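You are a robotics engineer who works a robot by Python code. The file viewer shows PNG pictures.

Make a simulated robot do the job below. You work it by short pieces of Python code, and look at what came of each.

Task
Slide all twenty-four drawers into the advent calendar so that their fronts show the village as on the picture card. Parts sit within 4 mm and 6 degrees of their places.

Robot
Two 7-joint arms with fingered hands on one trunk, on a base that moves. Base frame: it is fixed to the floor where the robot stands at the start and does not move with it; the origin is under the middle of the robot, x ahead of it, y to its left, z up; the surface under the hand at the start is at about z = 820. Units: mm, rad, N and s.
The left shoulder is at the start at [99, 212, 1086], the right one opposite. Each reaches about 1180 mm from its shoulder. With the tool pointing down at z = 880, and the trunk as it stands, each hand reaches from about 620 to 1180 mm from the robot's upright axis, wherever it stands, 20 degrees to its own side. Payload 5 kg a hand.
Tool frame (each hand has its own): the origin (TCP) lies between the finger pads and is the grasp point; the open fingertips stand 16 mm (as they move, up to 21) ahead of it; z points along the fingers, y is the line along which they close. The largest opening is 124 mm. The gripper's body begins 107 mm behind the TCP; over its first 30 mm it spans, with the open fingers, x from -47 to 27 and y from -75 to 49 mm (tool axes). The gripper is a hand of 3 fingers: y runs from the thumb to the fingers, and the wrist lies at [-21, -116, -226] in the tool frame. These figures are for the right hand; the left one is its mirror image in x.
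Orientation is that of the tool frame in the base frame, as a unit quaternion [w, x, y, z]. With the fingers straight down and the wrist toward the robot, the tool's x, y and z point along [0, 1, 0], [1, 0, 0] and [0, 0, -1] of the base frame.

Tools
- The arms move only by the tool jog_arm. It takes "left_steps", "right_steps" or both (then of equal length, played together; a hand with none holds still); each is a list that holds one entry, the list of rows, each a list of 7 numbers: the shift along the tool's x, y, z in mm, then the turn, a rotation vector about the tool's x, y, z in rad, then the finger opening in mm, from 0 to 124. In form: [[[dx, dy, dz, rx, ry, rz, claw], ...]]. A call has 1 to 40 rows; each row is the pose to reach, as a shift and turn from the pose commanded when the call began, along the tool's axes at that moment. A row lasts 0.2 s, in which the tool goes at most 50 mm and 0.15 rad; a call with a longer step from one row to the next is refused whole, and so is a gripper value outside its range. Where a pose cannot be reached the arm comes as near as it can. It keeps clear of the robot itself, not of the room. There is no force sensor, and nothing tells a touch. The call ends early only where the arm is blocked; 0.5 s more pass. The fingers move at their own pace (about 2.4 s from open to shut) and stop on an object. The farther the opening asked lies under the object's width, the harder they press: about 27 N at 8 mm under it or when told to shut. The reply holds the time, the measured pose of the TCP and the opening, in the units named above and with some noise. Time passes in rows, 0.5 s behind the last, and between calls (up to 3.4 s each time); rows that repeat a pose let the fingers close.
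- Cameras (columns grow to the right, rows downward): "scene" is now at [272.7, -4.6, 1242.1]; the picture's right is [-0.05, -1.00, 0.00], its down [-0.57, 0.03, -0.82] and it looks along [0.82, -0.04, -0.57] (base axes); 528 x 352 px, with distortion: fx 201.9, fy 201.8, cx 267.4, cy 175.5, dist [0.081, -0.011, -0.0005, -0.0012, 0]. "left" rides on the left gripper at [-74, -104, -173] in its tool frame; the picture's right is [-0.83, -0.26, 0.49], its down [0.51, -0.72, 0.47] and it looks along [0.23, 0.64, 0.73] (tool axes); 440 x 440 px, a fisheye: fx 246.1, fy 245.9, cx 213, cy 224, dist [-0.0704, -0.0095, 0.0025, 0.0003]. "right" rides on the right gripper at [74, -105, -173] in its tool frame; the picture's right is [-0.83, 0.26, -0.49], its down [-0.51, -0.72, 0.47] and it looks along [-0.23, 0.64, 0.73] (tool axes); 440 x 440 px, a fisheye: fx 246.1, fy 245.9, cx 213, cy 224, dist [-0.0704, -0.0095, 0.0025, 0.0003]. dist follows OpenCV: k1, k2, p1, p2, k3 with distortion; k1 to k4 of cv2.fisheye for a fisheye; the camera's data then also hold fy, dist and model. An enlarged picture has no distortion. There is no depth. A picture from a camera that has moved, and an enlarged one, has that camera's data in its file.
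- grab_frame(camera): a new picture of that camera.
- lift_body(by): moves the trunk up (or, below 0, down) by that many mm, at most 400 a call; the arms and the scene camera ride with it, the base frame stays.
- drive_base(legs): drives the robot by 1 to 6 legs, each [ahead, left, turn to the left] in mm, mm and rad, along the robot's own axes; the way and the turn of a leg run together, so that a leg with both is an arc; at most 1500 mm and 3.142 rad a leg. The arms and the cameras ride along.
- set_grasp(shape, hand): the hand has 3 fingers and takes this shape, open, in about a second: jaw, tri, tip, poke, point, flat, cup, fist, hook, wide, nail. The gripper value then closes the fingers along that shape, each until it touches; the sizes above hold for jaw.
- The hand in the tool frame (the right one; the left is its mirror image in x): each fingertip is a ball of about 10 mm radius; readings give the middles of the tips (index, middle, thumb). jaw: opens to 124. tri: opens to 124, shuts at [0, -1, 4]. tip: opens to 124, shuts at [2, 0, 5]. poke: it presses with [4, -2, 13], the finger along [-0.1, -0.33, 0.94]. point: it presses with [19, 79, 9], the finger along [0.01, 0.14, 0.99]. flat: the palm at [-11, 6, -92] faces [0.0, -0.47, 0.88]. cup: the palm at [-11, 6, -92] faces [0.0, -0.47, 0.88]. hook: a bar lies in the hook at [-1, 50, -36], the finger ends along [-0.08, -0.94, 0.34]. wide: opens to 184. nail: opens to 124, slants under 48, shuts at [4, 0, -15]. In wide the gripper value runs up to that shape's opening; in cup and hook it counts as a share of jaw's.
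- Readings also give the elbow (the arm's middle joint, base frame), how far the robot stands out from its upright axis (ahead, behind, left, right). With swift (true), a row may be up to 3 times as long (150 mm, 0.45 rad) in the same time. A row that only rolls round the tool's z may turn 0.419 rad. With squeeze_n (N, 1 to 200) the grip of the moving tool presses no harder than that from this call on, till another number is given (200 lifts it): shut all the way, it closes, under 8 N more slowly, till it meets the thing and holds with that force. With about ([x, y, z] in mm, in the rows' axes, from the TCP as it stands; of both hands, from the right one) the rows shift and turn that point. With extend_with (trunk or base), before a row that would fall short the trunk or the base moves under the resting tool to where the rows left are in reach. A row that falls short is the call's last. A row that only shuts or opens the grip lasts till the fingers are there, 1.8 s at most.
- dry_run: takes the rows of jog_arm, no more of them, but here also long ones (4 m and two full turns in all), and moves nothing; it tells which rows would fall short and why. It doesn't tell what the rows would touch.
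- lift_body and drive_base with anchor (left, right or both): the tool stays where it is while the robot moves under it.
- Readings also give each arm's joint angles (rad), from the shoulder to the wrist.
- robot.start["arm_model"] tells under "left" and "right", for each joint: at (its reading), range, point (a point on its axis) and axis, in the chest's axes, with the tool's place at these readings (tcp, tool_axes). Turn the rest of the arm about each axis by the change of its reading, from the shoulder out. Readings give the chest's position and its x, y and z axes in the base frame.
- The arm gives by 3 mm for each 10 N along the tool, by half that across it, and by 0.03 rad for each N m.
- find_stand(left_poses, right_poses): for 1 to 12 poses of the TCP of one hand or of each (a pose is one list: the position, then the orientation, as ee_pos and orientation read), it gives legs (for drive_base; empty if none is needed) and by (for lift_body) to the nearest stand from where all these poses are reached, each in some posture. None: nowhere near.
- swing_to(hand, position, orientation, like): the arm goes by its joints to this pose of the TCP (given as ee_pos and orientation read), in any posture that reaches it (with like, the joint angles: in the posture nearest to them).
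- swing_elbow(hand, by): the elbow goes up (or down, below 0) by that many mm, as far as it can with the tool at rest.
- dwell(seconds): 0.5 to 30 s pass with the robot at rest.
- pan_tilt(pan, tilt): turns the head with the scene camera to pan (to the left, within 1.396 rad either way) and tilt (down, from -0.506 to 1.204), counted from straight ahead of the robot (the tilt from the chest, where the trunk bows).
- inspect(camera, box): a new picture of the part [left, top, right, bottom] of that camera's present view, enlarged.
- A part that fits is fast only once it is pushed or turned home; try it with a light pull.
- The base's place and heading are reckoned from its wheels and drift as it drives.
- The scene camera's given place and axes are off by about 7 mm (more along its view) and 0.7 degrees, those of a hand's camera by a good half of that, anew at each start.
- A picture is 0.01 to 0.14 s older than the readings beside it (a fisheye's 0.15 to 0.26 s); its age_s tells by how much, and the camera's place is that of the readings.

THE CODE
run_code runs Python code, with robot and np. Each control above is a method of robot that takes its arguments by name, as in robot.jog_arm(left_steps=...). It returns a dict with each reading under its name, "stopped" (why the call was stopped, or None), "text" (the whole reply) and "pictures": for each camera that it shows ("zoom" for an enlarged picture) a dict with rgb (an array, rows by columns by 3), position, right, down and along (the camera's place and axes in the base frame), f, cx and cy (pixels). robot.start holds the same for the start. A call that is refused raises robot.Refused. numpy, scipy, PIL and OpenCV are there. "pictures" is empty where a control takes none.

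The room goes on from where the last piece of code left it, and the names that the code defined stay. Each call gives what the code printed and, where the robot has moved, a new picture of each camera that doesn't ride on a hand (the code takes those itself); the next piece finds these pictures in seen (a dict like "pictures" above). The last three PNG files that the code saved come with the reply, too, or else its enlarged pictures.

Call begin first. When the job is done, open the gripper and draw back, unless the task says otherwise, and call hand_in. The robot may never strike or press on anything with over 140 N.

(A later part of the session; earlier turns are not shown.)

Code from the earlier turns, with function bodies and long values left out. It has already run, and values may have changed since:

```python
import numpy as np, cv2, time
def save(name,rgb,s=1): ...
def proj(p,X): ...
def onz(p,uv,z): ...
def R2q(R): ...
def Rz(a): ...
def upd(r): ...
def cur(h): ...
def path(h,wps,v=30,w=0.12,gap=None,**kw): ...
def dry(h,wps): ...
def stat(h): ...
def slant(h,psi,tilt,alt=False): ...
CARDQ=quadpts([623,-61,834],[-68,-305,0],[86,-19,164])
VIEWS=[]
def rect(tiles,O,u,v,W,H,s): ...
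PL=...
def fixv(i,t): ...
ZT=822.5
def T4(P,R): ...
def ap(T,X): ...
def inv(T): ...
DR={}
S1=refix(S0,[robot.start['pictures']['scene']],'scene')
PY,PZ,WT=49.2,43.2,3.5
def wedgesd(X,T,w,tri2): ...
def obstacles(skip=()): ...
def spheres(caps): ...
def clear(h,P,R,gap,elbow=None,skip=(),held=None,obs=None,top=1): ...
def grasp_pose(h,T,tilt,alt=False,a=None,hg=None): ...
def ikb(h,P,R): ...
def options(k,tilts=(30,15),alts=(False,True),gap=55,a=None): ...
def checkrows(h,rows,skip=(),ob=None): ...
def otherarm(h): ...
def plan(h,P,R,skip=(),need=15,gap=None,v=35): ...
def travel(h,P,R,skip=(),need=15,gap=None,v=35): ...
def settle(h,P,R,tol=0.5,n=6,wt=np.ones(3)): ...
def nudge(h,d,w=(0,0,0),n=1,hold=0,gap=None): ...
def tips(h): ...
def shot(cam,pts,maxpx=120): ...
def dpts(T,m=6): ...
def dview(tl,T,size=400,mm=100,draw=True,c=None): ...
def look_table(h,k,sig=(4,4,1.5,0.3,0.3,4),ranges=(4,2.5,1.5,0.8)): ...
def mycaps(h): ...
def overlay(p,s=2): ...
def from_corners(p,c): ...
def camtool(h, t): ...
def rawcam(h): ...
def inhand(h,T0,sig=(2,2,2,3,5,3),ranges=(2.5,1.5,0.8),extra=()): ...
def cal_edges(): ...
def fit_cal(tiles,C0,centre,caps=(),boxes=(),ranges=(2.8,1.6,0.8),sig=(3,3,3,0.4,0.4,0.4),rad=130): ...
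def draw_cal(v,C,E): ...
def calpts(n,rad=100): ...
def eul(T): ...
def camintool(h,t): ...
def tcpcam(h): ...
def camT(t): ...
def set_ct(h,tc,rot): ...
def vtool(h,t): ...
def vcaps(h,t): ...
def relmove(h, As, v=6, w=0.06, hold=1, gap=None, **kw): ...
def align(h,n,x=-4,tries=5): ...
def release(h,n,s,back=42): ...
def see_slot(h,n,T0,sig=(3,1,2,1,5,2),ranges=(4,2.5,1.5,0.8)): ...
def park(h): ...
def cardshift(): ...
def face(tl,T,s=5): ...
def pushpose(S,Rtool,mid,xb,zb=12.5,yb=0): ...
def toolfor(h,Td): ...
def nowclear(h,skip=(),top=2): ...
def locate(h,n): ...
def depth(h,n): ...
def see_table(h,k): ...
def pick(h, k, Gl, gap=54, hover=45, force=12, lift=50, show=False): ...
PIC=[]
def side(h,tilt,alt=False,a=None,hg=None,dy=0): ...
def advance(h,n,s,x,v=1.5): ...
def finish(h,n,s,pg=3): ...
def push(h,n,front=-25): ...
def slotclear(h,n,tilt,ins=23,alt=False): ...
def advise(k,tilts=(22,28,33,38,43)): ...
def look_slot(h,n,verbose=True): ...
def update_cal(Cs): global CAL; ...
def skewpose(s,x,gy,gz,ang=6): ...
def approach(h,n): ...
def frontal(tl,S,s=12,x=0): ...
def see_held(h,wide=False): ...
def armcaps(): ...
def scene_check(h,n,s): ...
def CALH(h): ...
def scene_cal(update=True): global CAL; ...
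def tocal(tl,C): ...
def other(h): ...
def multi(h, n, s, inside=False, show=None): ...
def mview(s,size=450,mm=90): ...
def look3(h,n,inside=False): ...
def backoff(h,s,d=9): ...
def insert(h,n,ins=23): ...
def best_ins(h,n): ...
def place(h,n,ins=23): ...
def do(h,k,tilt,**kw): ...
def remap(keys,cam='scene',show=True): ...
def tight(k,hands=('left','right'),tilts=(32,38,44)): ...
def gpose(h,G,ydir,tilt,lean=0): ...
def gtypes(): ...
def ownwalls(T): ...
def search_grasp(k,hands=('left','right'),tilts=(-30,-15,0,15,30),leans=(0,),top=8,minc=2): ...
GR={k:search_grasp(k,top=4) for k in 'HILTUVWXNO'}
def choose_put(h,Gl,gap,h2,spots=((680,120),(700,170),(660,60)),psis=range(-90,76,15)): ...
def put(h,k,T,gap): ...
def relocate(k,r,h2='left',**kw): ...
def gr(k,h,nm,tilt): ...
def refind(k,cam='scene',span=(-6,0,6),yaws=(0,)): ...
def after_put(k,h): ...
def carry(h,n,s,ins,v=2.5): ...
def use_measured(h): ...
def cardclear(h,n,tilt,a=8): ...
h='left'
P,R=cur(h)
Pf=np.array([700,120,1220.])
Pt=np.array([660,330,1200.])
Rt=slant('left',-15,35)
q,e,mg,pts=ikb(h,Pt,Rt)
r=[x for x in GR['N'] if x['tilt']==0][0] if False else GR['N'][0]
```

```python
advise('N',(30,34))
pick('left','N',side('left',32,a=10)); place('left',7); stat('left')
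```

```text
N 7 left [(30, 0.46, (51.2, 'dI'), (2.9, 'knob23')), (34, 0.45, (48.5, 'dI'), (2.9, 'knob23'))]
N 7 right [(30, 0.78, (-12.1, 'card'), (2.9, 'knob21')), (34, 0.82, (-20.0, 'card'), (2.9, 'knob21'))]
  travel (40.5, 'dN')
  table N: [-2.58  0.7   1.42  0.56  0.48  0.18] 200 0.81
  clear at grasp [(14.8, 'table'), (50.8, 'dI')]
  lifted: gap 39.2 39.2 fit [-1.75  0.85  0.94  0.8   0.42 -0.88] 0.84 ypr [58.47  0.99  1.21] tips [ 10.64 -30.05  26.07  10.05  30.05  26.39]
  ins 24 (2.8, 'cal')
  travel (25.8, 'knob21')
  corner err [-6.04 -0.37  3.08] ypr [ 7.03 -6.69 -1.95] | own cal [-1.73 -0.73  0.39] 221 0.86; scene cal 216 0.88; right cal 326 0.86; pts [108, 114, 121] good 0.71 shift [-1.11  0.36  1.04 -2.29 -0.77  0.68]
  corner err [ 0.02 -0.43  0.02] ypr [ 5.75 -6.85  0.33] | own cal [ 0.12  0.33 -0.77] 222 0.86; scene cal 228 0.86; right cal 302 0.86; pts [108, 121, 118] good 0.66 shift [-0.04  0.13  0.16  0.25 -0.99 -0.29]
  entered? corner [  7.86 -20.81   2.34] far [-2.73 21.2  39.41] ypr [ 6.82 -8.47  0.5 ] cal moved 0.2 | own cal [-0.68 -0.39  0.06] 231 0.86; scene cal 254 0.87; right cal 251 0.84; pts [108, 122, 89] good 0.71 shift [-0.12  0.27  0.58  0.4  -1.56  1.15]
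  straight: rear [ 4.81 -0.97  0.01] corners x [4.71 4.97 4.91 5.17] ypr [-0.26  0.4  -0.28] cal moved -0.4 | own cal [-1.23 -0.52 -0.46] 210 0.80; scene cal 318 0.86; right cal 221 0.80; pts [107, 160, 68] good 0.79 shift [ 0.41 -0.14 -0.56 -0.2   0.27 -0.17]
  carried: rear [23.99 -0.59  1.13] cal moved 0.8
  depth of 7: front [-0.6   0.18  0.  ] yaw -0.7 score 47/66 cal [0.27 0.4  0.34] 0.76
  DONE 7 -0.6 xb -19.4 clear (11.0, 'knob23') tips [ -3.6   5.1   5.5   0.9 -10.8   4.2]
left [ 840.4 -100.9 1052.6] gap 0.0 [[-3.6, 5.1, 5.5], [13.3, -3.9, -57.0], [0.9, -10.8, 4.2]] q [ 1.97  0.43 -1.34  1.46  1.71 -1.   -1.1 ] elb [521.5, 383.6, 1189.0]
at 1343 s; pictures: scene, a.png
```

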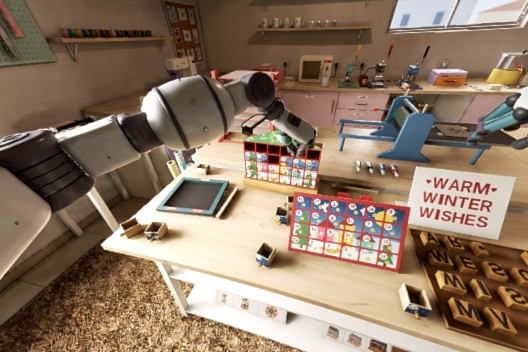

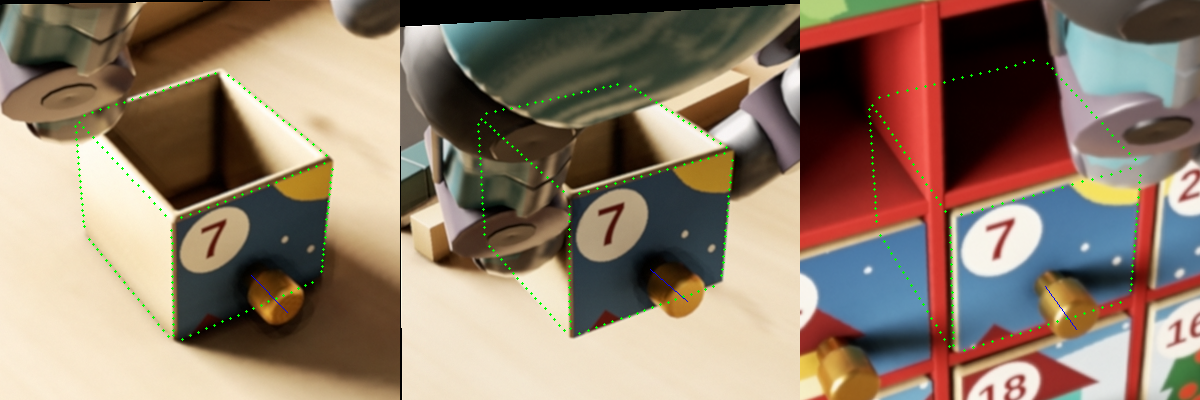

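```python
advise('M',(26,30))
pick('left','M',side('left',28,a=10)); place('left',8); stat('left')
```

```text
M 8 left [(26, 0.79, (16.9, 'back'), (2.9, 'knob21')), (30, 0.82, (16.7, 'back'), (2.9, 'knob21'))]
M 8 right []
  travel (40.5, 'dM')
  table M: [-3.34  1.5   0.24  0.6   0.48  0.21] 196 0.82
  clear at grasp [(14.8, 'table'), (16.1, 'back')]
  lifted: gap 40.3 40.6 fit [ 0.59 -0.11 -0.51  1.06  1.44 -1.44] 0.89 ypr [73.5   2.05  1.79] tips [  9.91 -29.69  26.08   6.65  29.69  27.51]
  ins 24 (3.6, 'knob24')
  travel (25.8, 'knob24')
  corner err [-4.9   0.5   3.07] ypr [ 7.64 -7.78 -2.09] | own cal [-0.54 -0.88 -0.11] 220 0.85; scene cal 334 0.90; right cal 396 0.81; pts [99, 139, 124] good 0.75 shift [-0.42  0.54  1.17 -1.99 -1.88  1.53]
  corner err [0.17 0.54 1.77] ypr [ 6.06 -6.5   0.1 ] | own cal [ 0.36  0.45 -0.93] 217 0.82; scene cal 362 0.90; right cal 372 0.93; pts [99, 152, 122] good 0.70 shift [-0.13  0.04  0.38  0.01 -0.46 -0.09]
  corner err [ 0.51 -0.    0.45] ypr [ 6.2  -6.32  0.1 ] | own cal [ 0.12 -0.71 -0.29] 217 0.83; scene cal 362 0.89; right cal 372 0.84; pts [101, 155, 123] good 0.72 shift [ 0.09 -0.15 -0.26 -0.    0.14  0.09]
  entered? corner [  7.37 -21.68   1.53] far [-1.82 20.98 38.24] ypr [ 5.96 -7.32 -0.12] cal moved -1.1 | own cal [-1.07 -1.19 -0.92] 228 0.81; scene cal 374 0.90; right cal 323 0.75; pts [101, 146, 94] good 0.79 shift [ 0.15 -0.02  0.11 -0.25 -0.95 -0.18]
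  straight: rear [ 4.63 -0.52  1.17] corners x [4.44 4.15 4.83 4.53] ypr [-0.51 -0.45  0.66] cal moved -0.8 | own cal [-0.92 -0.13  0.77] 208 0.75; scene cal 402 0.91; right cal 310 0.91; pts [101, 153, 69] good 0.75 shift [-0.08 -0.01  0.61  0.68 -0.4  -0.65]
  carried: rear [23.85 -0.37  1.36] cal moved -0.8
  depth of 8: front [-0.98  0.23  0.  ] yaw -0.8 score 42/66 cal [ 1.77  0.46 -0.74] 0.73
  DONE 8 -1.0 xb -19.4 clear (11.0, 'knob21') tips [-3.6  5.1  5.1  1.1 -9.1  4. ]
left [ 869.3   -7.1 1052.8] gap 0.2 [[-3.6, 5.1, 5.1], [12.8, -2.5, -71.2], [1.1, -9.1, 4.0]] q [ 2.02  0.53 -1.41  1.38  1.88 -1.03 -1.26] elb [505.3, 424.8, 1213.0]
at 1393 s; pictures: scene, a.png
```

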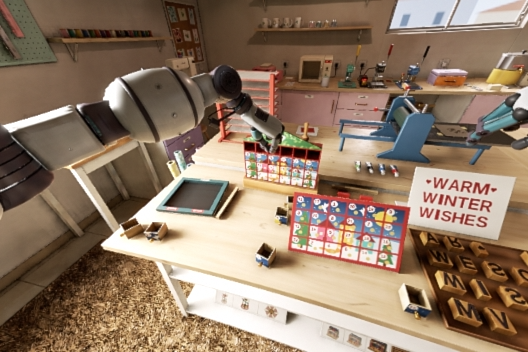

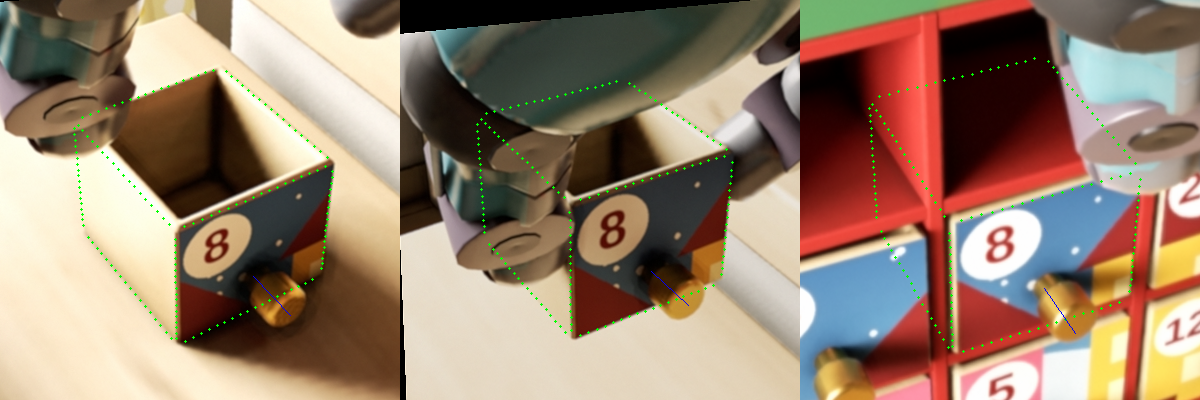

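```python
advise('W',(30,))
pick('left','W',side('left',30,a=10)); place('left',1); stat('left')
```

```text
W 1 left [(30, 0.4, (64.8, 'card'), (29.3, 'knob8'))]
W 1 right [(30, 0.21, (64.1, 'card'), (29.3, 'knob8'))]
  travel (30.2, 'card')
  table W: [-3.53  2.31  0.1   0.01 -0.2   1.14] 202 0.89
  clear at grasp [(15.2, 'table'), (63.1, 'card')]
  lifted: gap 41.4 41.4 fit [ 0.31  0.07  0.09  1.46  0.35 -0.45] 0.95 ypr [-29.94   0.27   1.59] tips [  9.12 -28.87  26.64   8.76  28.87  27.19]
  ins 24 (3.4, 'cal')
  travel (28.2, 'cal')
  corner err [-4.55 -0.22  1.71] ypr [ 6.6  -6.05 -1.52] | own cal [-0.53 -0.97 -1.71] 202 0.78; scene cal 349 0.92; right cal 306 0.88; pts [101, 153, 131] good 0.66 shift [ 0.18  0.21  0.56 -1.47 -0.1   0.21]
  corner err [ 0.37 -0.71 -0.78] ypr [ 5.48 -5.55 -0.19] | own cal [ 0.15  0.2  -1.35] 204 0.78; scene cal 361 0.91; right cal 286 0.87; pts [101, 154, 127] good 0.74 shift [ 0.04 -0.16 -0.22 -0.14  0.16 -0.41]
  entered? corner [  6.99 -21.93   1.16] far [-0.42 20.97 37.98] ypr [ 5.61 -4.92 -0.18] cal moved -1.2 | own cal [-1.41 -0.45  0.49] 225 0.80; scene cal 372 0.92; right cal 254 0.88; pts [101, 150, 93] good 0.74 shift [-0.25  0.11 -0.19  0.01  0.73  0.09]
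  straight: rear [ 4.38 -0.32  1.29] corners x [4.48 4.25 4.27 4.04] ypr [ 0.27 -0.36  0.76] cal moved -1.3 | own cal [-1.55 -0.39 -0.59] 211 0.79; scene cal 387 0.93; right cal 259 0.90; pts [106, 157, 79] good 0.73 shift [-0.34 -0.03  0.24  0.68 -0.18  0.3 ]
  carried: rear [23.91  0.4   1.03] cal moved 0.0
  depth of 1: front [-1.07  0.15 -0.  ] yaw -1.2 score 50/82 cal [0.14 0.33 0.46] 0.72
  DONE 1 -1.1 xb -19.4 clear (11.9, 'cal') tips [ -4.7   3.3   5.3   1.6 -12.2   4.8]
left [ 867.4  -10.5 1097.8] gap 0.0 [[-4.7, 3.3, 5.3], [13.5, -4.2, -57.9], [1.6, -12.2, 4.8]] q [ 2.05  0.57 -1.36  1.45  1.84 -1.   -1.23] elb [498.8, 437.6, 1220.4]
at 1435 s; pictures: scene, a.png
```

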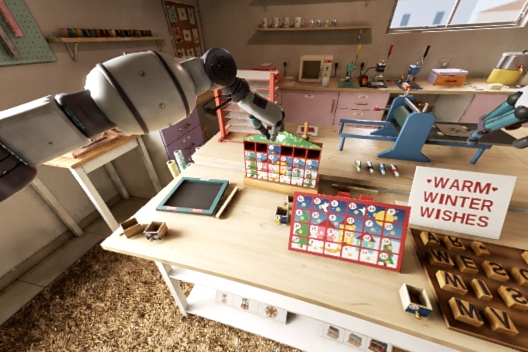

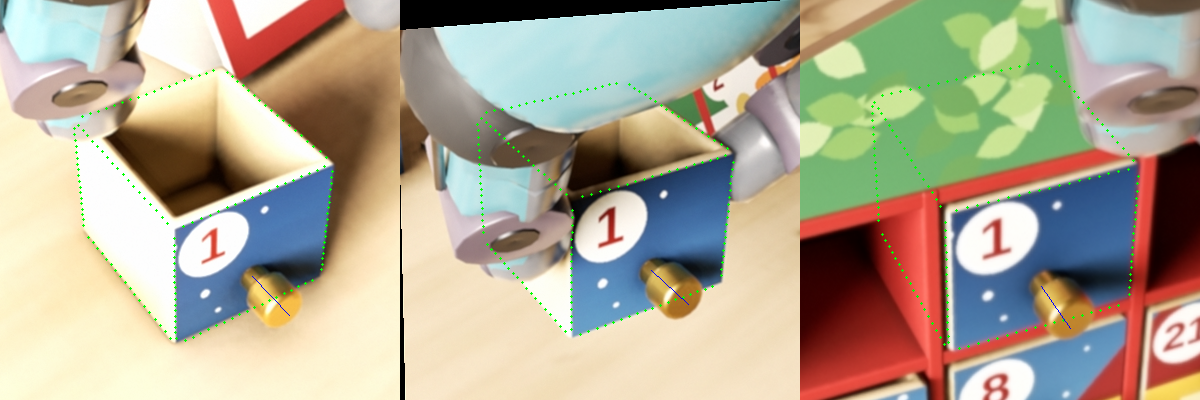

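```python
for z in(750,850,950): print(z,onz(S1,[(262,170),(3,258),(160,185)],z).ravel())
advise('B',(30,)); advise('A',(30,))
pick('left','B',side('left',30,a=10)); place('left',17); stat('left')
```

```text
750 [1710.53  941.95  750.   1365.   1120.41  750.   1646.39 1078.07  750.  ]
850 [1416.4   749.25  850.   1141.37  891.3   850.   1365.35  857.6   850.  ]
950 [1122.28  556.55  950.    917.75  662.19  950.   1084.31  637.13  950.  ]
B 17 left [(30, 0.68, (16.7, 'dA'), (2.9, 'knob1'))]
B 17 right [(30, 0.39, (15.9, 'dA'), (3.6, 'knob1'))]
A 20 left [(30, 0.44, (35.4, 'dB'), (3.6, 'knob1'))]
A 20 right []
  travel (40.5, 'dB')
  table B: [-1.8   2.84  0.63 -0.01 -0.33  1.44] 202 0.78
  clear at grasp [(15.2, 'table'), (16.7, 'dA')]
  lifted: gap 37.0 37.0 fit [ 0.51  0.71  0.72  0.53 -3.21 -0.07] 0.75 ypr [-5.22 -3.08  0.78] tips [ 10.4  -29.61  24.89   9.13  29.61  27.33]
  ins 24 (2.5, 'cal')
  travel (26.3, 'knob1')
  corner err [-9.4   0.33  0.06] ypr [ 6.05 -2.78 -0.16] | own cal [ 0.58 -0.85 -0.47] 164 0.94; scene cal 289 0.95; right cal 275 0.86; pts [103, 157, 135] good 0.68 shift [-0.03  0.67  0.3  -0.17  3.25  0.25]
  corner err [-0.17 -0.19 -1.7 ] ypr [ 5.96 -5.59 -0.19] | own cal [ 0.06 -0.36  0.87] 176 0.90; scene cal 294 0.94; right cal 267 0.89; pts [104, 146, 129] good 0.76 shift [-0.4   0.07  0.06 -0.14  0.11 -0.17]
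  corner err [-0.41  0.07  0.55] ypr [ 5.72 -5.64 -0.39] | own cal [ 0.69 -1.37 -0.73] 177 0.94; scene cal 294 0.95; right cal 266 0.89; pts [104, 146, 131] good 0.80 shift [ 0.26 -0.22 -0.16 -0.21 -0.11 -0.2 ]
  entered? corner [  7.78 -21.95   0.91] far [-0.17 21.13 37.4 ] ypr [ 5.53 -5.87 -0.55] cal moved -1.2 | own cal [-0.76 -0.94 -1.26] 186 0.94; scene cal 299 0.96; right cal 245 0.89; pts [101, 146, 90] good 0.80 shift [-0.09  0.21  0.03 -0.18 -0.13 -0.19]
  straight: rear [ 3.56 -0.63  0.36] corners x [3.81 3.98 3.31 3.48] ypr [0.66 0.25 0.47] cal moved -0.2 | own cal [ 0.29 -0.24 -0.81] 174 0.90; scene cal 314 0.95; right cal 247 0.87; pts [104, 150, 82] good 0.76 shift [-0.14  0.05  0.    0.56  0.38  0.68]
  carried: rear [23.64  0.26  1.15] cal moved 0.9
  depth of 17: front [-0.92  0.15  0.  ] yaw -1.0 score 48/77 cal [-0.37  0.2  -0.33] 0.85
  DONE 17 -0.9 xb -19.4 clear (11.8, 'knob1') tips [ -4.4   3.7   4.9  -0.2 -12.2   3.8]
left [ 882.4   37.4 1097.4] gap 0.0 [[-4.4, 3.7, 4.9], [12.6, -3.7, -57.4], [-0.2, -12.2, 3.8]] q [ 2.03  0.6  -1.33  1.39  1.89 -1.07 -1.32] elb [490.0, 450.7, 1211.5]
at 1480 s; pictures: scene, a.png
```

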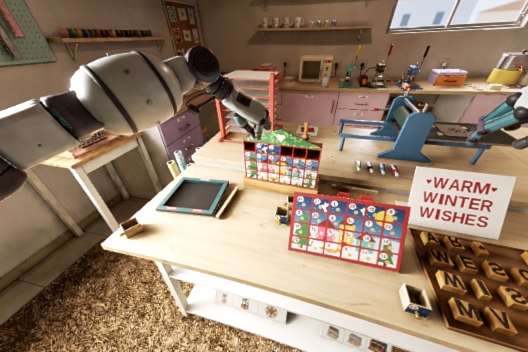

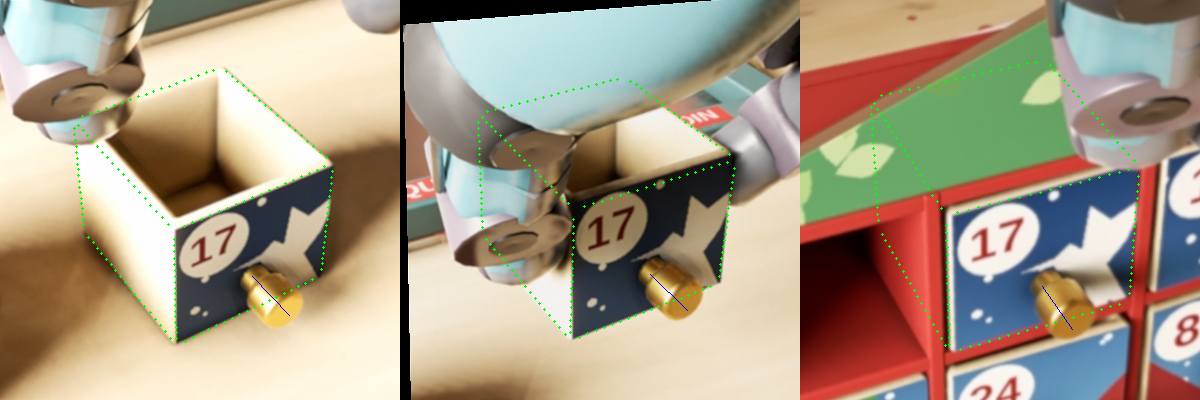

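```python
pick('left','A',side('left',28,a=10)); place('left',20); stat('left')
```

```text
travel (40.5, 'dA')
  table A: [-3.59  1.14  0.22 -0.06 -0.32  0.46] 198 0.78
  clear at grasp [(15.3, 'table'), (86.8, 'chase')]
  lifted: gap 40.0 40.0 fit [-0.39 -0.34  0.14  1.26  0.97  0.6 ] 0.92 ypr [-44.87   0.46   1.44] tips [  9.52 -29.2   26.67   9.96  29.2   26.55]
  ins 23 (2.6, 'knob1')
  travel (25.8, 'knob1')
  corner err [-7.09 -1.72  2.61] ypr [ 5.27 -5.4  -1.06] | own cal [-0.05 -0.41  0.17] 192 0.86; scene cal 359 0.94; right cal 287 0.90; pts [107, 166, 126] good 0.76 shift [-0.62  0.51  0.55 -1.38  0.37 -0.96]
  corner err [-0.44  0.11 -0.17] ypr [ 5.35 -5.22 -1.03] | own cal [-0.5  -0.42 -0.09] 198 0.85; scene cal 362 0.93; right cal 275 0.92; pts [107, 166, 125] good 0.77 shift [ 0.06  0.16 -0.01  0.06  0.17  0.13]
  entered? corner [  5.34 -21.34   1.68] far [-2.11 22.84 36.94] ypr [ 6.47 -3.94 -2.28] cal moved -0.2 | own cal [-0.47  0.32  0.09] 215 0.85; scene cal 373 0.92; right cal 246 0.91; pts [107, 163, 101] good 0.70 shift [-0.99  0.26 -0.58 -1.2   1.37  1.18]
  straight: rear [ 6.45 -0.45  0.91] corners x [6.13 4.83 6.77 5.47] ypr [-0.88 -1.99  0.78] cal moved -0.5 | own cal [-0.73 -0.28 -1.05] 195 0.81; scene cal 388 0.91; right cal 255 0.91; pts [106, 160, 71] good 0.75 shift [ 0.45 -0.21  0.67  0.8  -1.82 -0.74]
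  carried: rear [23.08  0.08  2.05] cal moved -0.1
  depth of 20: front [-0.85  0.    0.  ] yaw -0.7 score 48/73 cal [0.7  0.74 0.64] 0.82
  DONE 20 -0.8 xb -19.4 clear (11.7, 'cal') tips [-3.   6.6  6.9  0.6 -7.6  4.3]
left [ 856.4  -53.9 1096.5] gap 0.0 [[-3.0, 6.6, 6.9], [12.6, -4.5, -58.9], [0.6, -7.6, 4.3]] q [ 2.05  0.5  -1.36  1.43  1.81 -1.02 -1.16] elb [513.0, 407.9, 1220.9]
at 1527 s; pictures: scene, a.png
```

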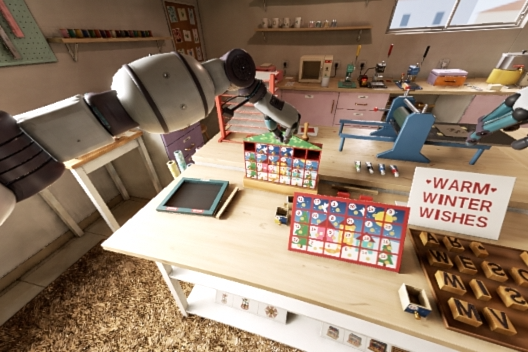

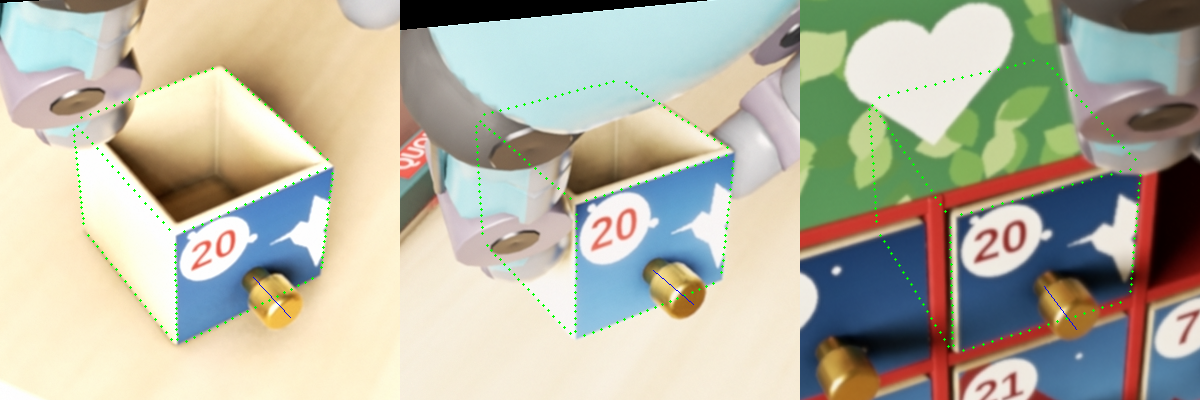

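```python
GR['I']=search_grasp('I',hands=('left',),tilts=(-15,0,15),top=6)
relocate('I',GR['I'][0],spots=((690,150),(660,90))); after_put('I','left')
```

```text
I 9 [733. -44. -14.] [('l', 'fb10+1', -15, 0, (15.4, 'dT'), 0.71), ('l', 'side35-1', 0, 0, (12.6, 'card'), 0.81), ('l', 'fb10+1', 0, 0, (12.4, 'dT'), 0.71), ('l', 'wf+1', -15, 0, (29.7, 'card'), 0.65), ('l', 'wf+1', 0, 0, (10.6, 'card'), 0.65), ('l', 'fb0+1', -15, 0, (5.8, 'dT'), 0.71)]
  travel (40.3, 'card')
  table I: [-1.91  0.19  2.42 -0.16  0.14  1.52] 136 0.83
  clear at grasp [(16.6, 'dT'), (17.7, 'kT')]
  lifted: gap 44.4 44.4 fit [-0.93  0.44  1.48  0.87  1.09  0.09] 0.84 ypr [-12.73   1.52   0.47] tips [57.67  8.31 28.17 -7.04 10.43 28.24]
  put (-30, 0.59, 0.6, 40.8, 50.4) [669.56 161.8  -30.  ]
  travel (44.1, 'card')
  table I: [-1.16 -0.16  2.88 -0.18  0.13 -0.  ] 139 0.85
  refind I [669.57 161.11 -30.69] [ 0.35 -0.88 -0.69] 227 0.89
at 1552 s; pictures: scene, a.png
```

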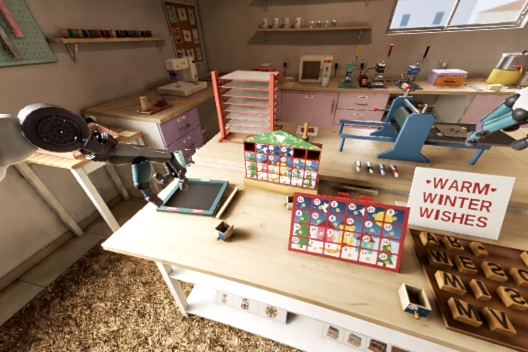

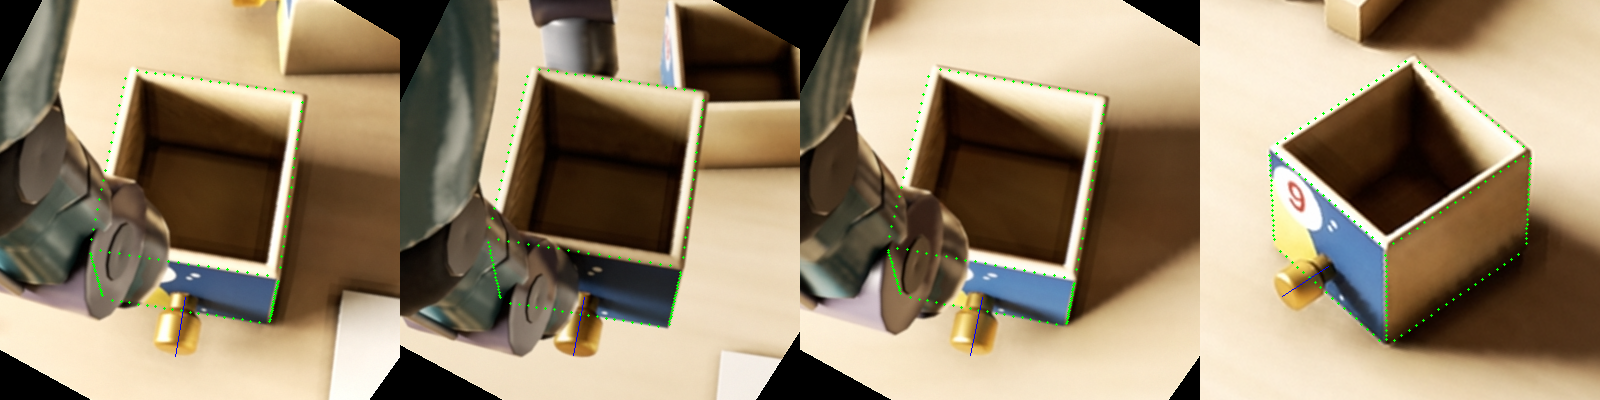

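```python
advise('I',(30,))
pick('left','I',side('left',30,a=10)); place('left',9); stat('left')
```

```text
I 9 left [(30, 0.66, (50.0, 'strip'), (29.3, 'knob23'))]
I 9 right [(30, 0.58, (50.9, 'strip'), (29.3, 'knob23'))]
  travel (40.5, 'dI')
  table I: [-2.93  2.29  1.91 -0.07 -0.14  0.57] 205 0.84
  clear at grasp [(15.3, 'table'), (49.2, 'strip')]
  lifted: gap 37.7 37.6 fit [-0.53  1.71 -0.43  1.4   0.21 -0.16] 0.94 ypr [-30.33   0.18   1.46] tips [  9.76 -29.57  27.03   8.99  29.57  28.01]
  ins 23 (3.4, 'cal')
  travel (21.4, 'card')
  corner err [-4.41 -1.98  2.53] ypr [ 5.26 -6.08 -2.7 ] | own cal [-1.18 -0.    0.83] 160 0.96; scene cal 194 0.94; right cal 136 0.92; pts [104, 134, 120] good 0.72 shift [ 0.02 -0.13 -0.37 -2.95 -0.23 -1.04]
  corner err [0.39 0.25 0.04] ypr [ 7.07 -5.94  0.94] | own cal [-0.96 -0.05 -1.07] 160 0.94; scene cal 190 0.95; right cal 124 0.94; pts [107, 143, 117] good 0.74 shift [-0.05  0.02 -0.05  0.84  0.09  1.11]
  entered? corner [  7.87 -20.59   0.49] far [-1.08 21.03 38.43] ypr [ 7.3  -5.39  1.35] cal moved -0.0 | own cal [-1.08 -1.21  0.48] 167 0.93; scene cal 198 0.95; right cal 109 0.88; pts [107, 141, 77] good 0.79 shift [-0.12  0.13 -0.11  0.46  0.53  0.14]
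  straight: rear [ 3.79 -0.65  0.66] corners x [3.74 4.04 3.85 4.15] ypr [-0.14  0.47  0.13] cal moved 0.7 | own cal [-0.42 -0.51  0.27] 164 0.92; scene cal 249 0.95; right cal 118 0.89; pts [108, 166, 71] good 0.86 shift [-0.16  0.24 -0.02  0.16  0.74 -0.16]
  carried: rear [23.11 -0.38  0.64] cal moved 1.3
  depth of 9: front [-0.27 -0.19 -0.  ] yaw -2.2 score 51/65 cal [-0.91 -0.38  0.05] 0.90
  DONE 9 -0.3 xb -19.4 clear (12.5, 'cal') tips [-4.3  5.7  5.3  1.3 -8.9  4. ]
left [ 826.4 -149.3 1095. ] gap 0.0 [[-4.3, 5.7, 5.3], [12.8, -3.2, -70.7], [1.3, -8.9, 4.0]] q [ 2.06  0.38 -1.39  1.47  1.71 -0.94 -1.  ] elb [531.7, 360.0, 1224.8]
at 1595 s; pictures: scene, a.png
```

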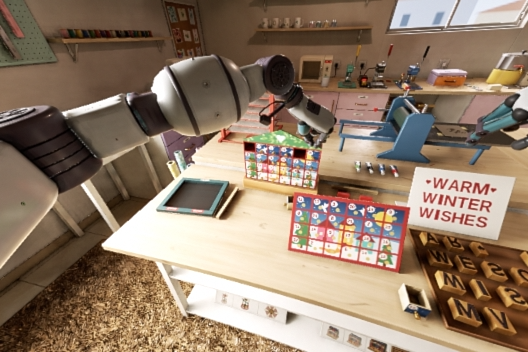

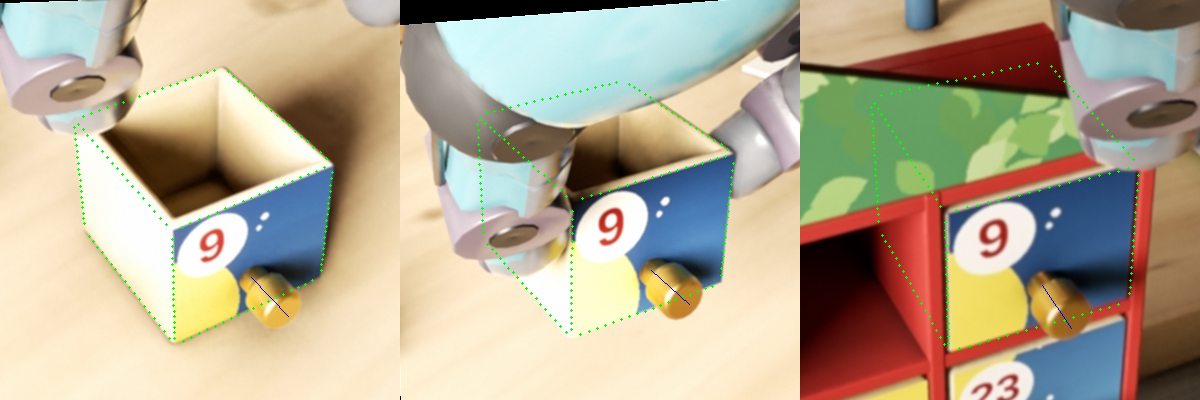

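```python
GR['T']=search_grasp('T',hands=('left',),tilts=(0,15,30),top=6)
relocate('T',GR['T'][0],spots=((690,150),(700,90)),psis=range(-60,31,15)); after_put('T','left')
```

```text
T 19 [823. -78. -92.] [('l', 'fb-10+1', 0, 0, (20.7, 'knob7'), 0.71), ('l', 'fb0+1', 15, 0, (31.3, 'knob16'), 0.79), ('l', 'fb10+1', 15, 0, (22.2, 'knob16'), 0.78), ('l', 'fb-10+1', 15, 0, (40.8, 'knob16'), 0.81), ('l', 'fb0+1', 30, 0, (19.3, 'card'), 0.86), ('l', 'fb10+1', 30, 0, (26.4, 'knob10'), 0.85)]
  travel (23.0, 'knob9')
  table T: [-3.58 -2.5   2.65  0.02 -0.13  0.51] 141 0.85
  clear at grasp [(19.1, 'table'), (20.8, 'knob7')]
  lifted: gap 42.0 42.0 fit [-0.7  -0.33 -2.03 -0.92  0.92 -0.38] 0.88 ypr [-92.27   0.73  -0.97] tips [55.75 -9.37 31.8  -8.46 -8.39 31.19]
  put (-30, 0.49, 0.6, 84.0, 57.6) [679.56 101.8  -30.  ]
  travel (44.2, 'card')
  table T: [-1.15 -1.79  2.23 -0.25  0.03 -0.38] 146 0.80
  refind T [679.65 100.53 -30.36] [ 0.71 -1.21 -0.36] 226 0.9
at 1616 s; pictures: scene, a.png
```

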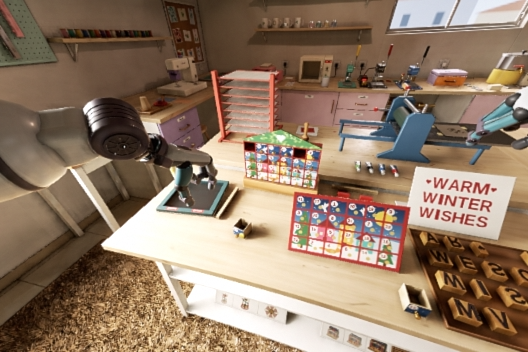

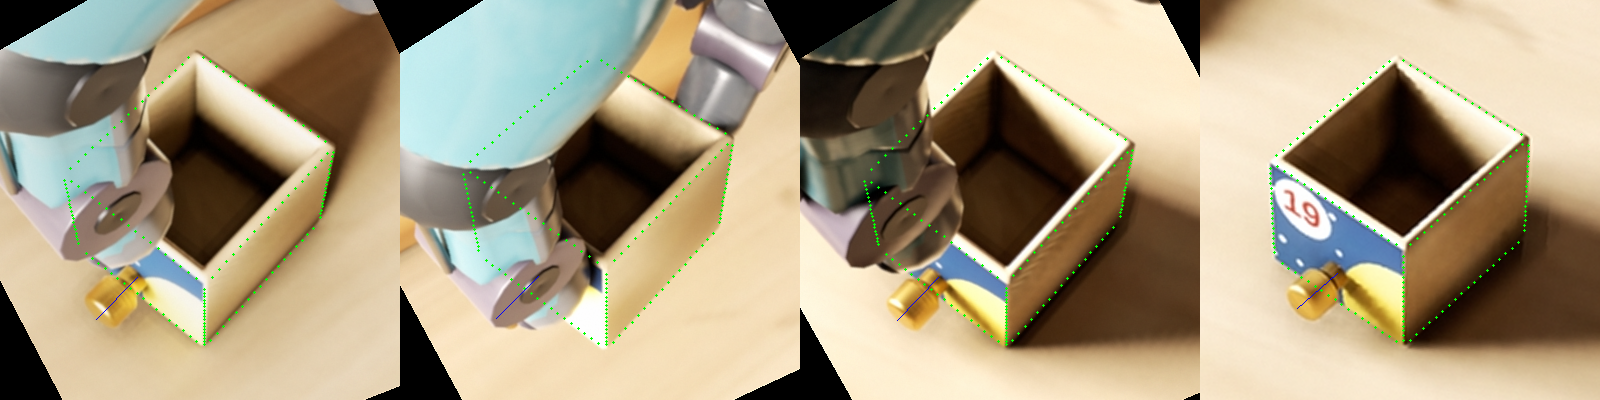

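```python
pick('left','T',side('left',30,a=10)); place('left',19); stat('left')
```

```text
travel (40.5, 'dT')
  table T: [-4.2   2.32  1.11 -0.14 -0.11  1.06] 201 0.83
  clear at grasp [(15.3, 'table'), (58.0, 'strip')]
  lifted: gap 37.9 37.9 fit [-1.02  1.97  0.41  1.1   0.16 -0.35] 0.93 ypr [-29.99   0.29   1.23] tips [  9.93 -29.08  25.49   9.63  29.08  27.87]
  ins 24 (2.6, 'cal')
  travel (23.3, 'card')
  corner err [-7.18 -2.39  2.07] ypr [ 5.42 -6.16 -1.47] | own cal [-0.48 -0.82  0.01] 188 0.93; scene cal 272 0.94; right cal 216 0.95; pts [107, 148, 125] good 0.77 shift [-0.18  0.19  0.43 -1.77 -0.12 -0.67]
  corner err [ 0.95 -0.35  0.13] ypr [ 5.33 -5.96 -1.45] | own cal [ 0.77 -0.53 -1.26] 191 0.92; scene cal 280 0.90; right cal 197 0.96; pts [106, 148, 124] good 0.75 shift [ 0.08  0.01  0.12  0.05 -0.27 -0.11]
  entered? corner [  5.18 -21.2    1.49] far [-3.07 22.63 37.02] ypr [ 6.22 -5.55 -1.83] cal moved -2.1 | own cal [-2.02 -1.49  0.25] 204 0.92; scene cal 290 0.93; right cal 175 0.91; pts [107, 154, 99] good 0.76 shift [-0.84  0.23 -0.05 -0.27  0.36  0.88]
  straight: rear [ 5.84 -1.17  0.19] corners x [6.04 5.72 5.64 5.31] ypr [ 0.53 -0.5  -0.28] cal moved -1.7 | own cal [-1.57  0.24 -0.28] 190 0.91; scene cal 317 0.91; right cal 189 0.94; pts [107, 162, 67] good 0.73 shift [ 0.22  0.16 -0.12 -0.3  -0.22  0.41]
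  carried: rear [23.14  0.33  1.59] cal moved 0.2
  depth of 19: front [-1.48 -0.07 -0.  ] yaw -1.0 score 49/75 cal [-0.73  0.55 -0.47] 0.89
  DONE 19 -1.5 xb -19.4 clear (11.1, 'knob9') tips [-3.9  6.   5.1  0.6 -8.9  4.1]
left [ 841.1 -102.7 1096.7] gap 0.0 [[-3.9, 6.0, 5.1], [12.4, -5.7, -62.6], [0.6, -8.9, 4.1]] q [ 2.15  0.45 -1.5   1.47  1.83 -0.9  -1.08] elb [518.0, 390.3, 1255.4]
at 1659 s; pictures: scene, a.png
```

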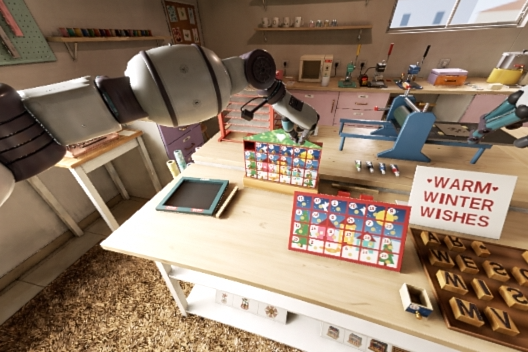

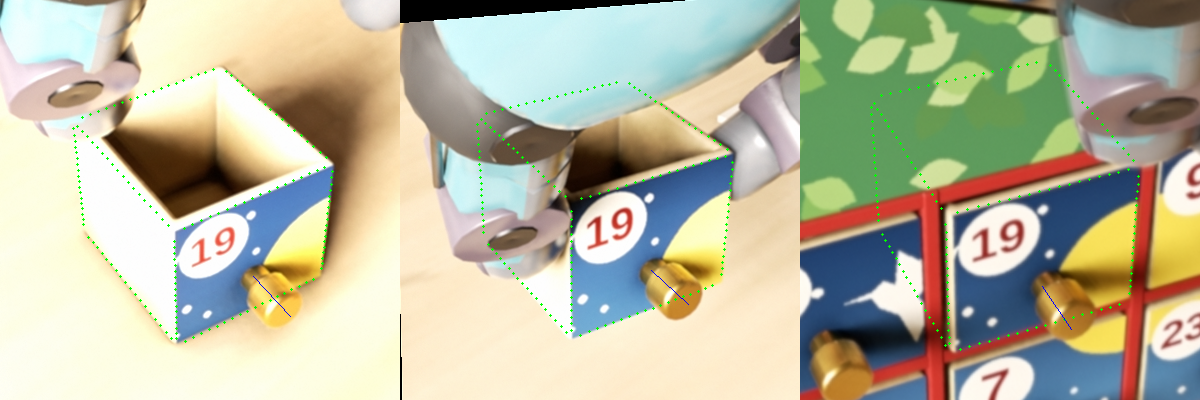

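```python
print(park('left')); robot.dwell(seconds=0.5)
upd(robot.pan_tilt(pan=-0.5,tilt=0.8)); robot.dwell(seconds=0.5); im=refind('S',span=(-3,0,3))
GR['S']=search_grasp('S',hands=('right',),tilts=(-15,0,15),top=8)
tl=shot('scene',dpts(DR['S'],70),130); v=dview(tl,DR['S'],600,220)
TT=T4([428,-384,ZT],Rz(-17.8))
for z,y in((18,0),(45,-18)):
    cv2.polylines(v['rgb'],[proj(v,ap(TT,[[-10,y,z],[150,y,z]])).astype(np.int32)],False,(0,255,255),1)
save('a.png',v['rgb']); upd(robot.pan_tilt(pan=0,tilt=0.6))
```

```text
(61.4, 'gable2')
  refind S [ 458.24 -345.54  -15.78] [ 0.72 -0.88 -0.01] 227 0.71
S 11 [ 458. -346.  -16.] [('r', 'fb10-1', -15, 0, (32.3, 'card'), 0.4), ('r', 'fb0-1', -15, 0, (33.9, 'tray'), 0.39), ('r', 'fb-10-1', -15, 0, (25.5, 'tray'), 0.39), ('r', 'fb10-1', 0, 0, (32.4, 'card'), 0.33), ('r', 'fb0-1', 0, 0, (33.6, 'card'), 0.32), ('r', 'fb-10-1', 0, 0, (26.3, 'tray'), 0.31), ('r', 'fb10-1', 15, 0, (23.7, 'card'), 0.29), ('r', 'fb0-1', 15, 0, (24.1, 'card'), 0.28)]
at 1672 s; pictures: scene, a.png
```

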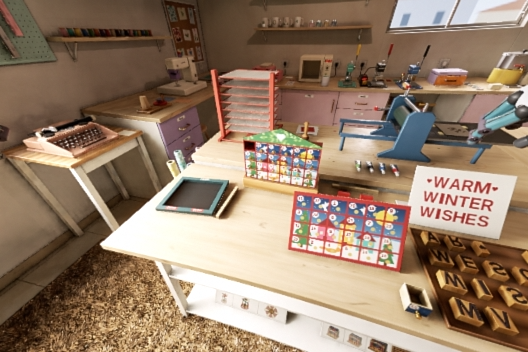

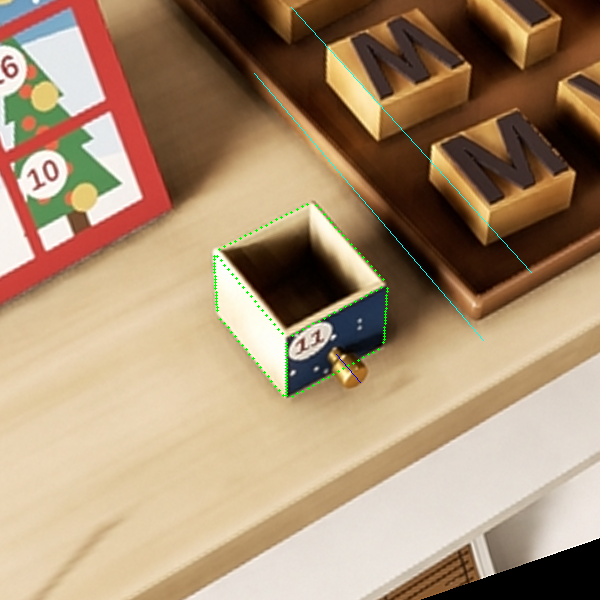

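```python
advise('S',(28,32))
pick('left','S',side('left',30,a=10,dy=0.5),gap=52); save('a.png',np.hstack(PIC)); stat('left')
```

```text
S 11 left [(28, 0.49, (2.1, 'tray'), (2.9, 'knob17')), (32, 0.49, (2.1, 'tray'), (2.9, 'knob17'))]
S 11 right [(28, 0.08, (2.6, 'tray'), (3.6, 'knob17')), (32, 0.06, (2.6, 'tray'), (3.6, 'knob17'))]
  travel (39.4, 'letters')
  table S: [-3.77  1.23  0.69  0.06 -0.19  0.22] 205 0.79
  clear at grasp [(2.9, 'tray'), (3.9, 'letters')]
  lifted: gap 40.5 40.4 fit [-1.7   0.26 -0.27  2.06  1.17  0.91] 0.96 ypr [-14.74   0.94   2.17] tips [ 10.67 -29.24  27.35  12.25  29.24  26.34]
left [ 465.  -347.4  903.4] gap 40.4 [[-0.7, 29.6, 4.5], [13.4, -2.8, -71.4], [0.4, -28.9, 3.9]] q [ 1.8   0.08 -1.61  2.04  0.73 -1.04  0.07] elb [535.3, 212.3, 1087.6]
at 1689 s; pictures: scene, a.png
```

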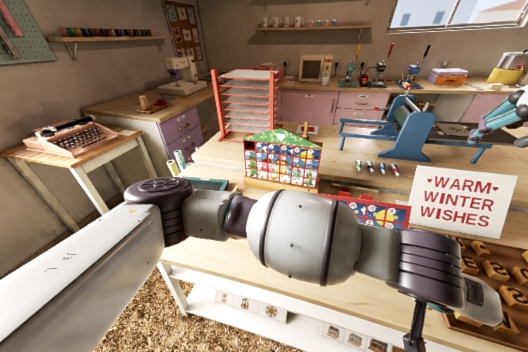

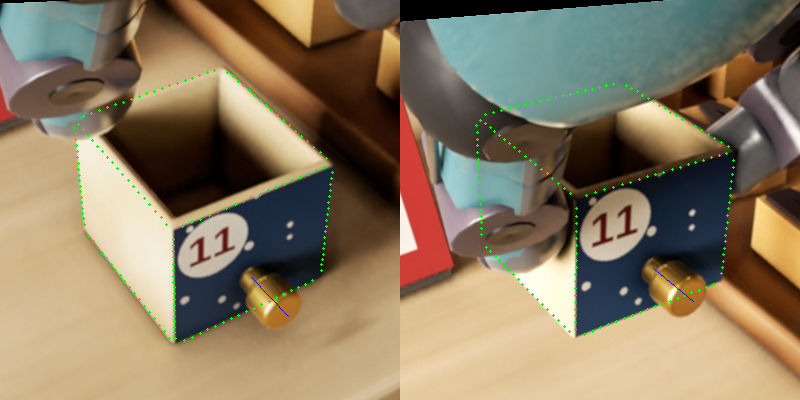

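```python
place('left',11); stat('left')
```

```text
ins 24 (3.0, 'cal')
  travel (19.9, 'card')
  corner err [-7.49 -0.82  2.68] ypr [ 4.3  -5.15 -1.86] | own cal [ 0.08 -0.41 -0.21] 441 0.71; scene cal 250 0.94; right cal 207 0.87; pts [113, 134, 142] good 0.72 shift [ 0.1   0.03 -0.46 -2.19  0.6  -1.04]
  corner err [ 0.93 -0.18  0.73] ypr [ 5.38 -6.99 -0.14] | own cal [-0.18 -0.99 -0.78] 458 0.70; scene cal 246 0.94; right cal 203 0.90; pts [111, 133, 139] good 0.69 shift [-0.47 -0.16  0.7   0.1  -0.83 -0.52]
  entered? corner [  7.65 -21.85   1.02] far [-1.23 21.11 37.45] ypr [ 5.1  -7.84 -0.43] cal moved 0.2 | own cal [ 0.18 -0.85 -0.87] 468 0.76; scene cal 246 0.94; right cal 195 0.86; pts [109, 136, 108] good 0.78 shift [ 0.08  0.13  0.1  -0.34 -0.84 -0.3 ]
  straight: rear [ 2.97 -0.58  0.13] corners x [3.68 4.75 2.27 3.35] ypr [ 1.83  1.71 -1.16] cal moved 1.4 | own cal [1.32 0.34 0.05] 420 0.64; scene cal 251 0.95; right cal 190 0.92; pts [110, 150, 86] good 0.81 shift [-0.17 -0.35 -1.03 -1.44  1.53  1.55]
  carried: rear [24.22 -0.78  0.35] cal moved 0.7
  depth of 11: front [-0.6 -0.2 -0. ] yaw -1.5 score 48/84 cal [ 0.75 -0.07  0.11] 0.63
  DONE 11 -0.6 xb -19.4 clear (9.8, 'knob17') tips [-4.3  6.9  6.2  0.8 -8.6  3.8]
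left [ 898.9   81.5 1094.9] gap 0.0 [[-4.3, 6.9, 6.2], [11.7, -4.0, -59.0], [0.8, -8.6, 3.8]] q [ 1.98  0.63 -1.24  1.36  1.86 -1.14 -1.41] elb [483.6, 466.4, 1193.3]
at 1724 s; pictures: scene, a.png
```

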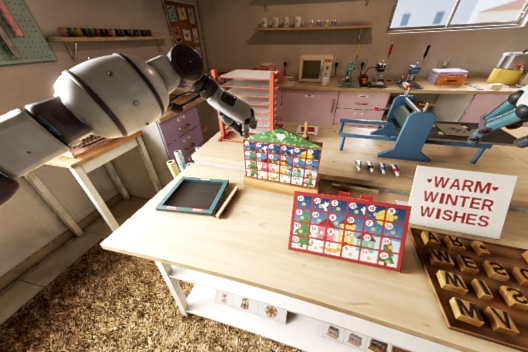

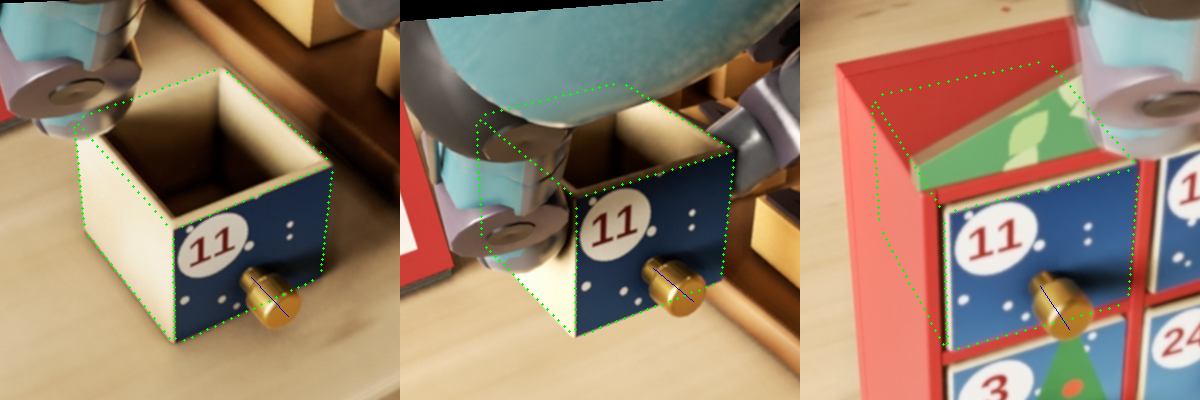

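```python
print(park('left')); upd(robot.pan_tilt(pan=-0.1,tilt=0.65)); robot.dwell(seconds=0.5)
C,sc,j=scene_cal(); update_cal([C])
def front_img(tl,C,s=4): return rect(tl,ap(C,[0,155,-6]),-C[:3,1],C[:3,2],310,188,s)
a=front_img(sc,C); O_,u_,v_,W_,H_=PL['card']; b=rect(shot('scene',CARDQ,90),O_,u_,v_,W_,H_,3.5); b=cv2.resize(b,(a.shape[1],int(b.shape[0]*a.shape[1]/b.shape[1])))
save('a.png',np.vstack([a,b]),0.8)
# slot depth from an early picture of the empty calendar
C0=T4([903.5,-44.2,871.5],Rz(-15.23)); t4=[fixv(4,t) for t in VIEWS[4]['cal']]; cam=ap(inv(C0),t4[0]['position']); print('cam',cam)
im=front_img(t4,C0,5); g=(255*(np.clip(im[...,0]/90.,0,1))**0.7).astype(np.uint8); g=np.dstack([g]*3)
for c in range(6):
    for d,col in((47.2,(0,255,0)),(51,(0,128,255))):
        X=np.array([d,(2.5-c)*PY+22.85,WT+3*PZ]); p=cam+(X-cam)*(-cam[0]/(d-cam[0])); u=int(round((155-p[1])*5)); w=int(round((182-p[2])*5)); cv2.line(g,(u,w-50),(u,w-25),col,1); cv2.line(g,(u+30,w),(u+60,w),col,1)
save('b.png',g[:280])
```

```text
(70.4, 'gable')
  scene cal [-0.28 -0.03  0.24  0.1  -0.28 -0.06] 665 0.86 [913.43 -46.12 -16.51]
cam [-441.28 -152.81  382.31]
at 1733 s; pictures: scene, a.png, b.png
```

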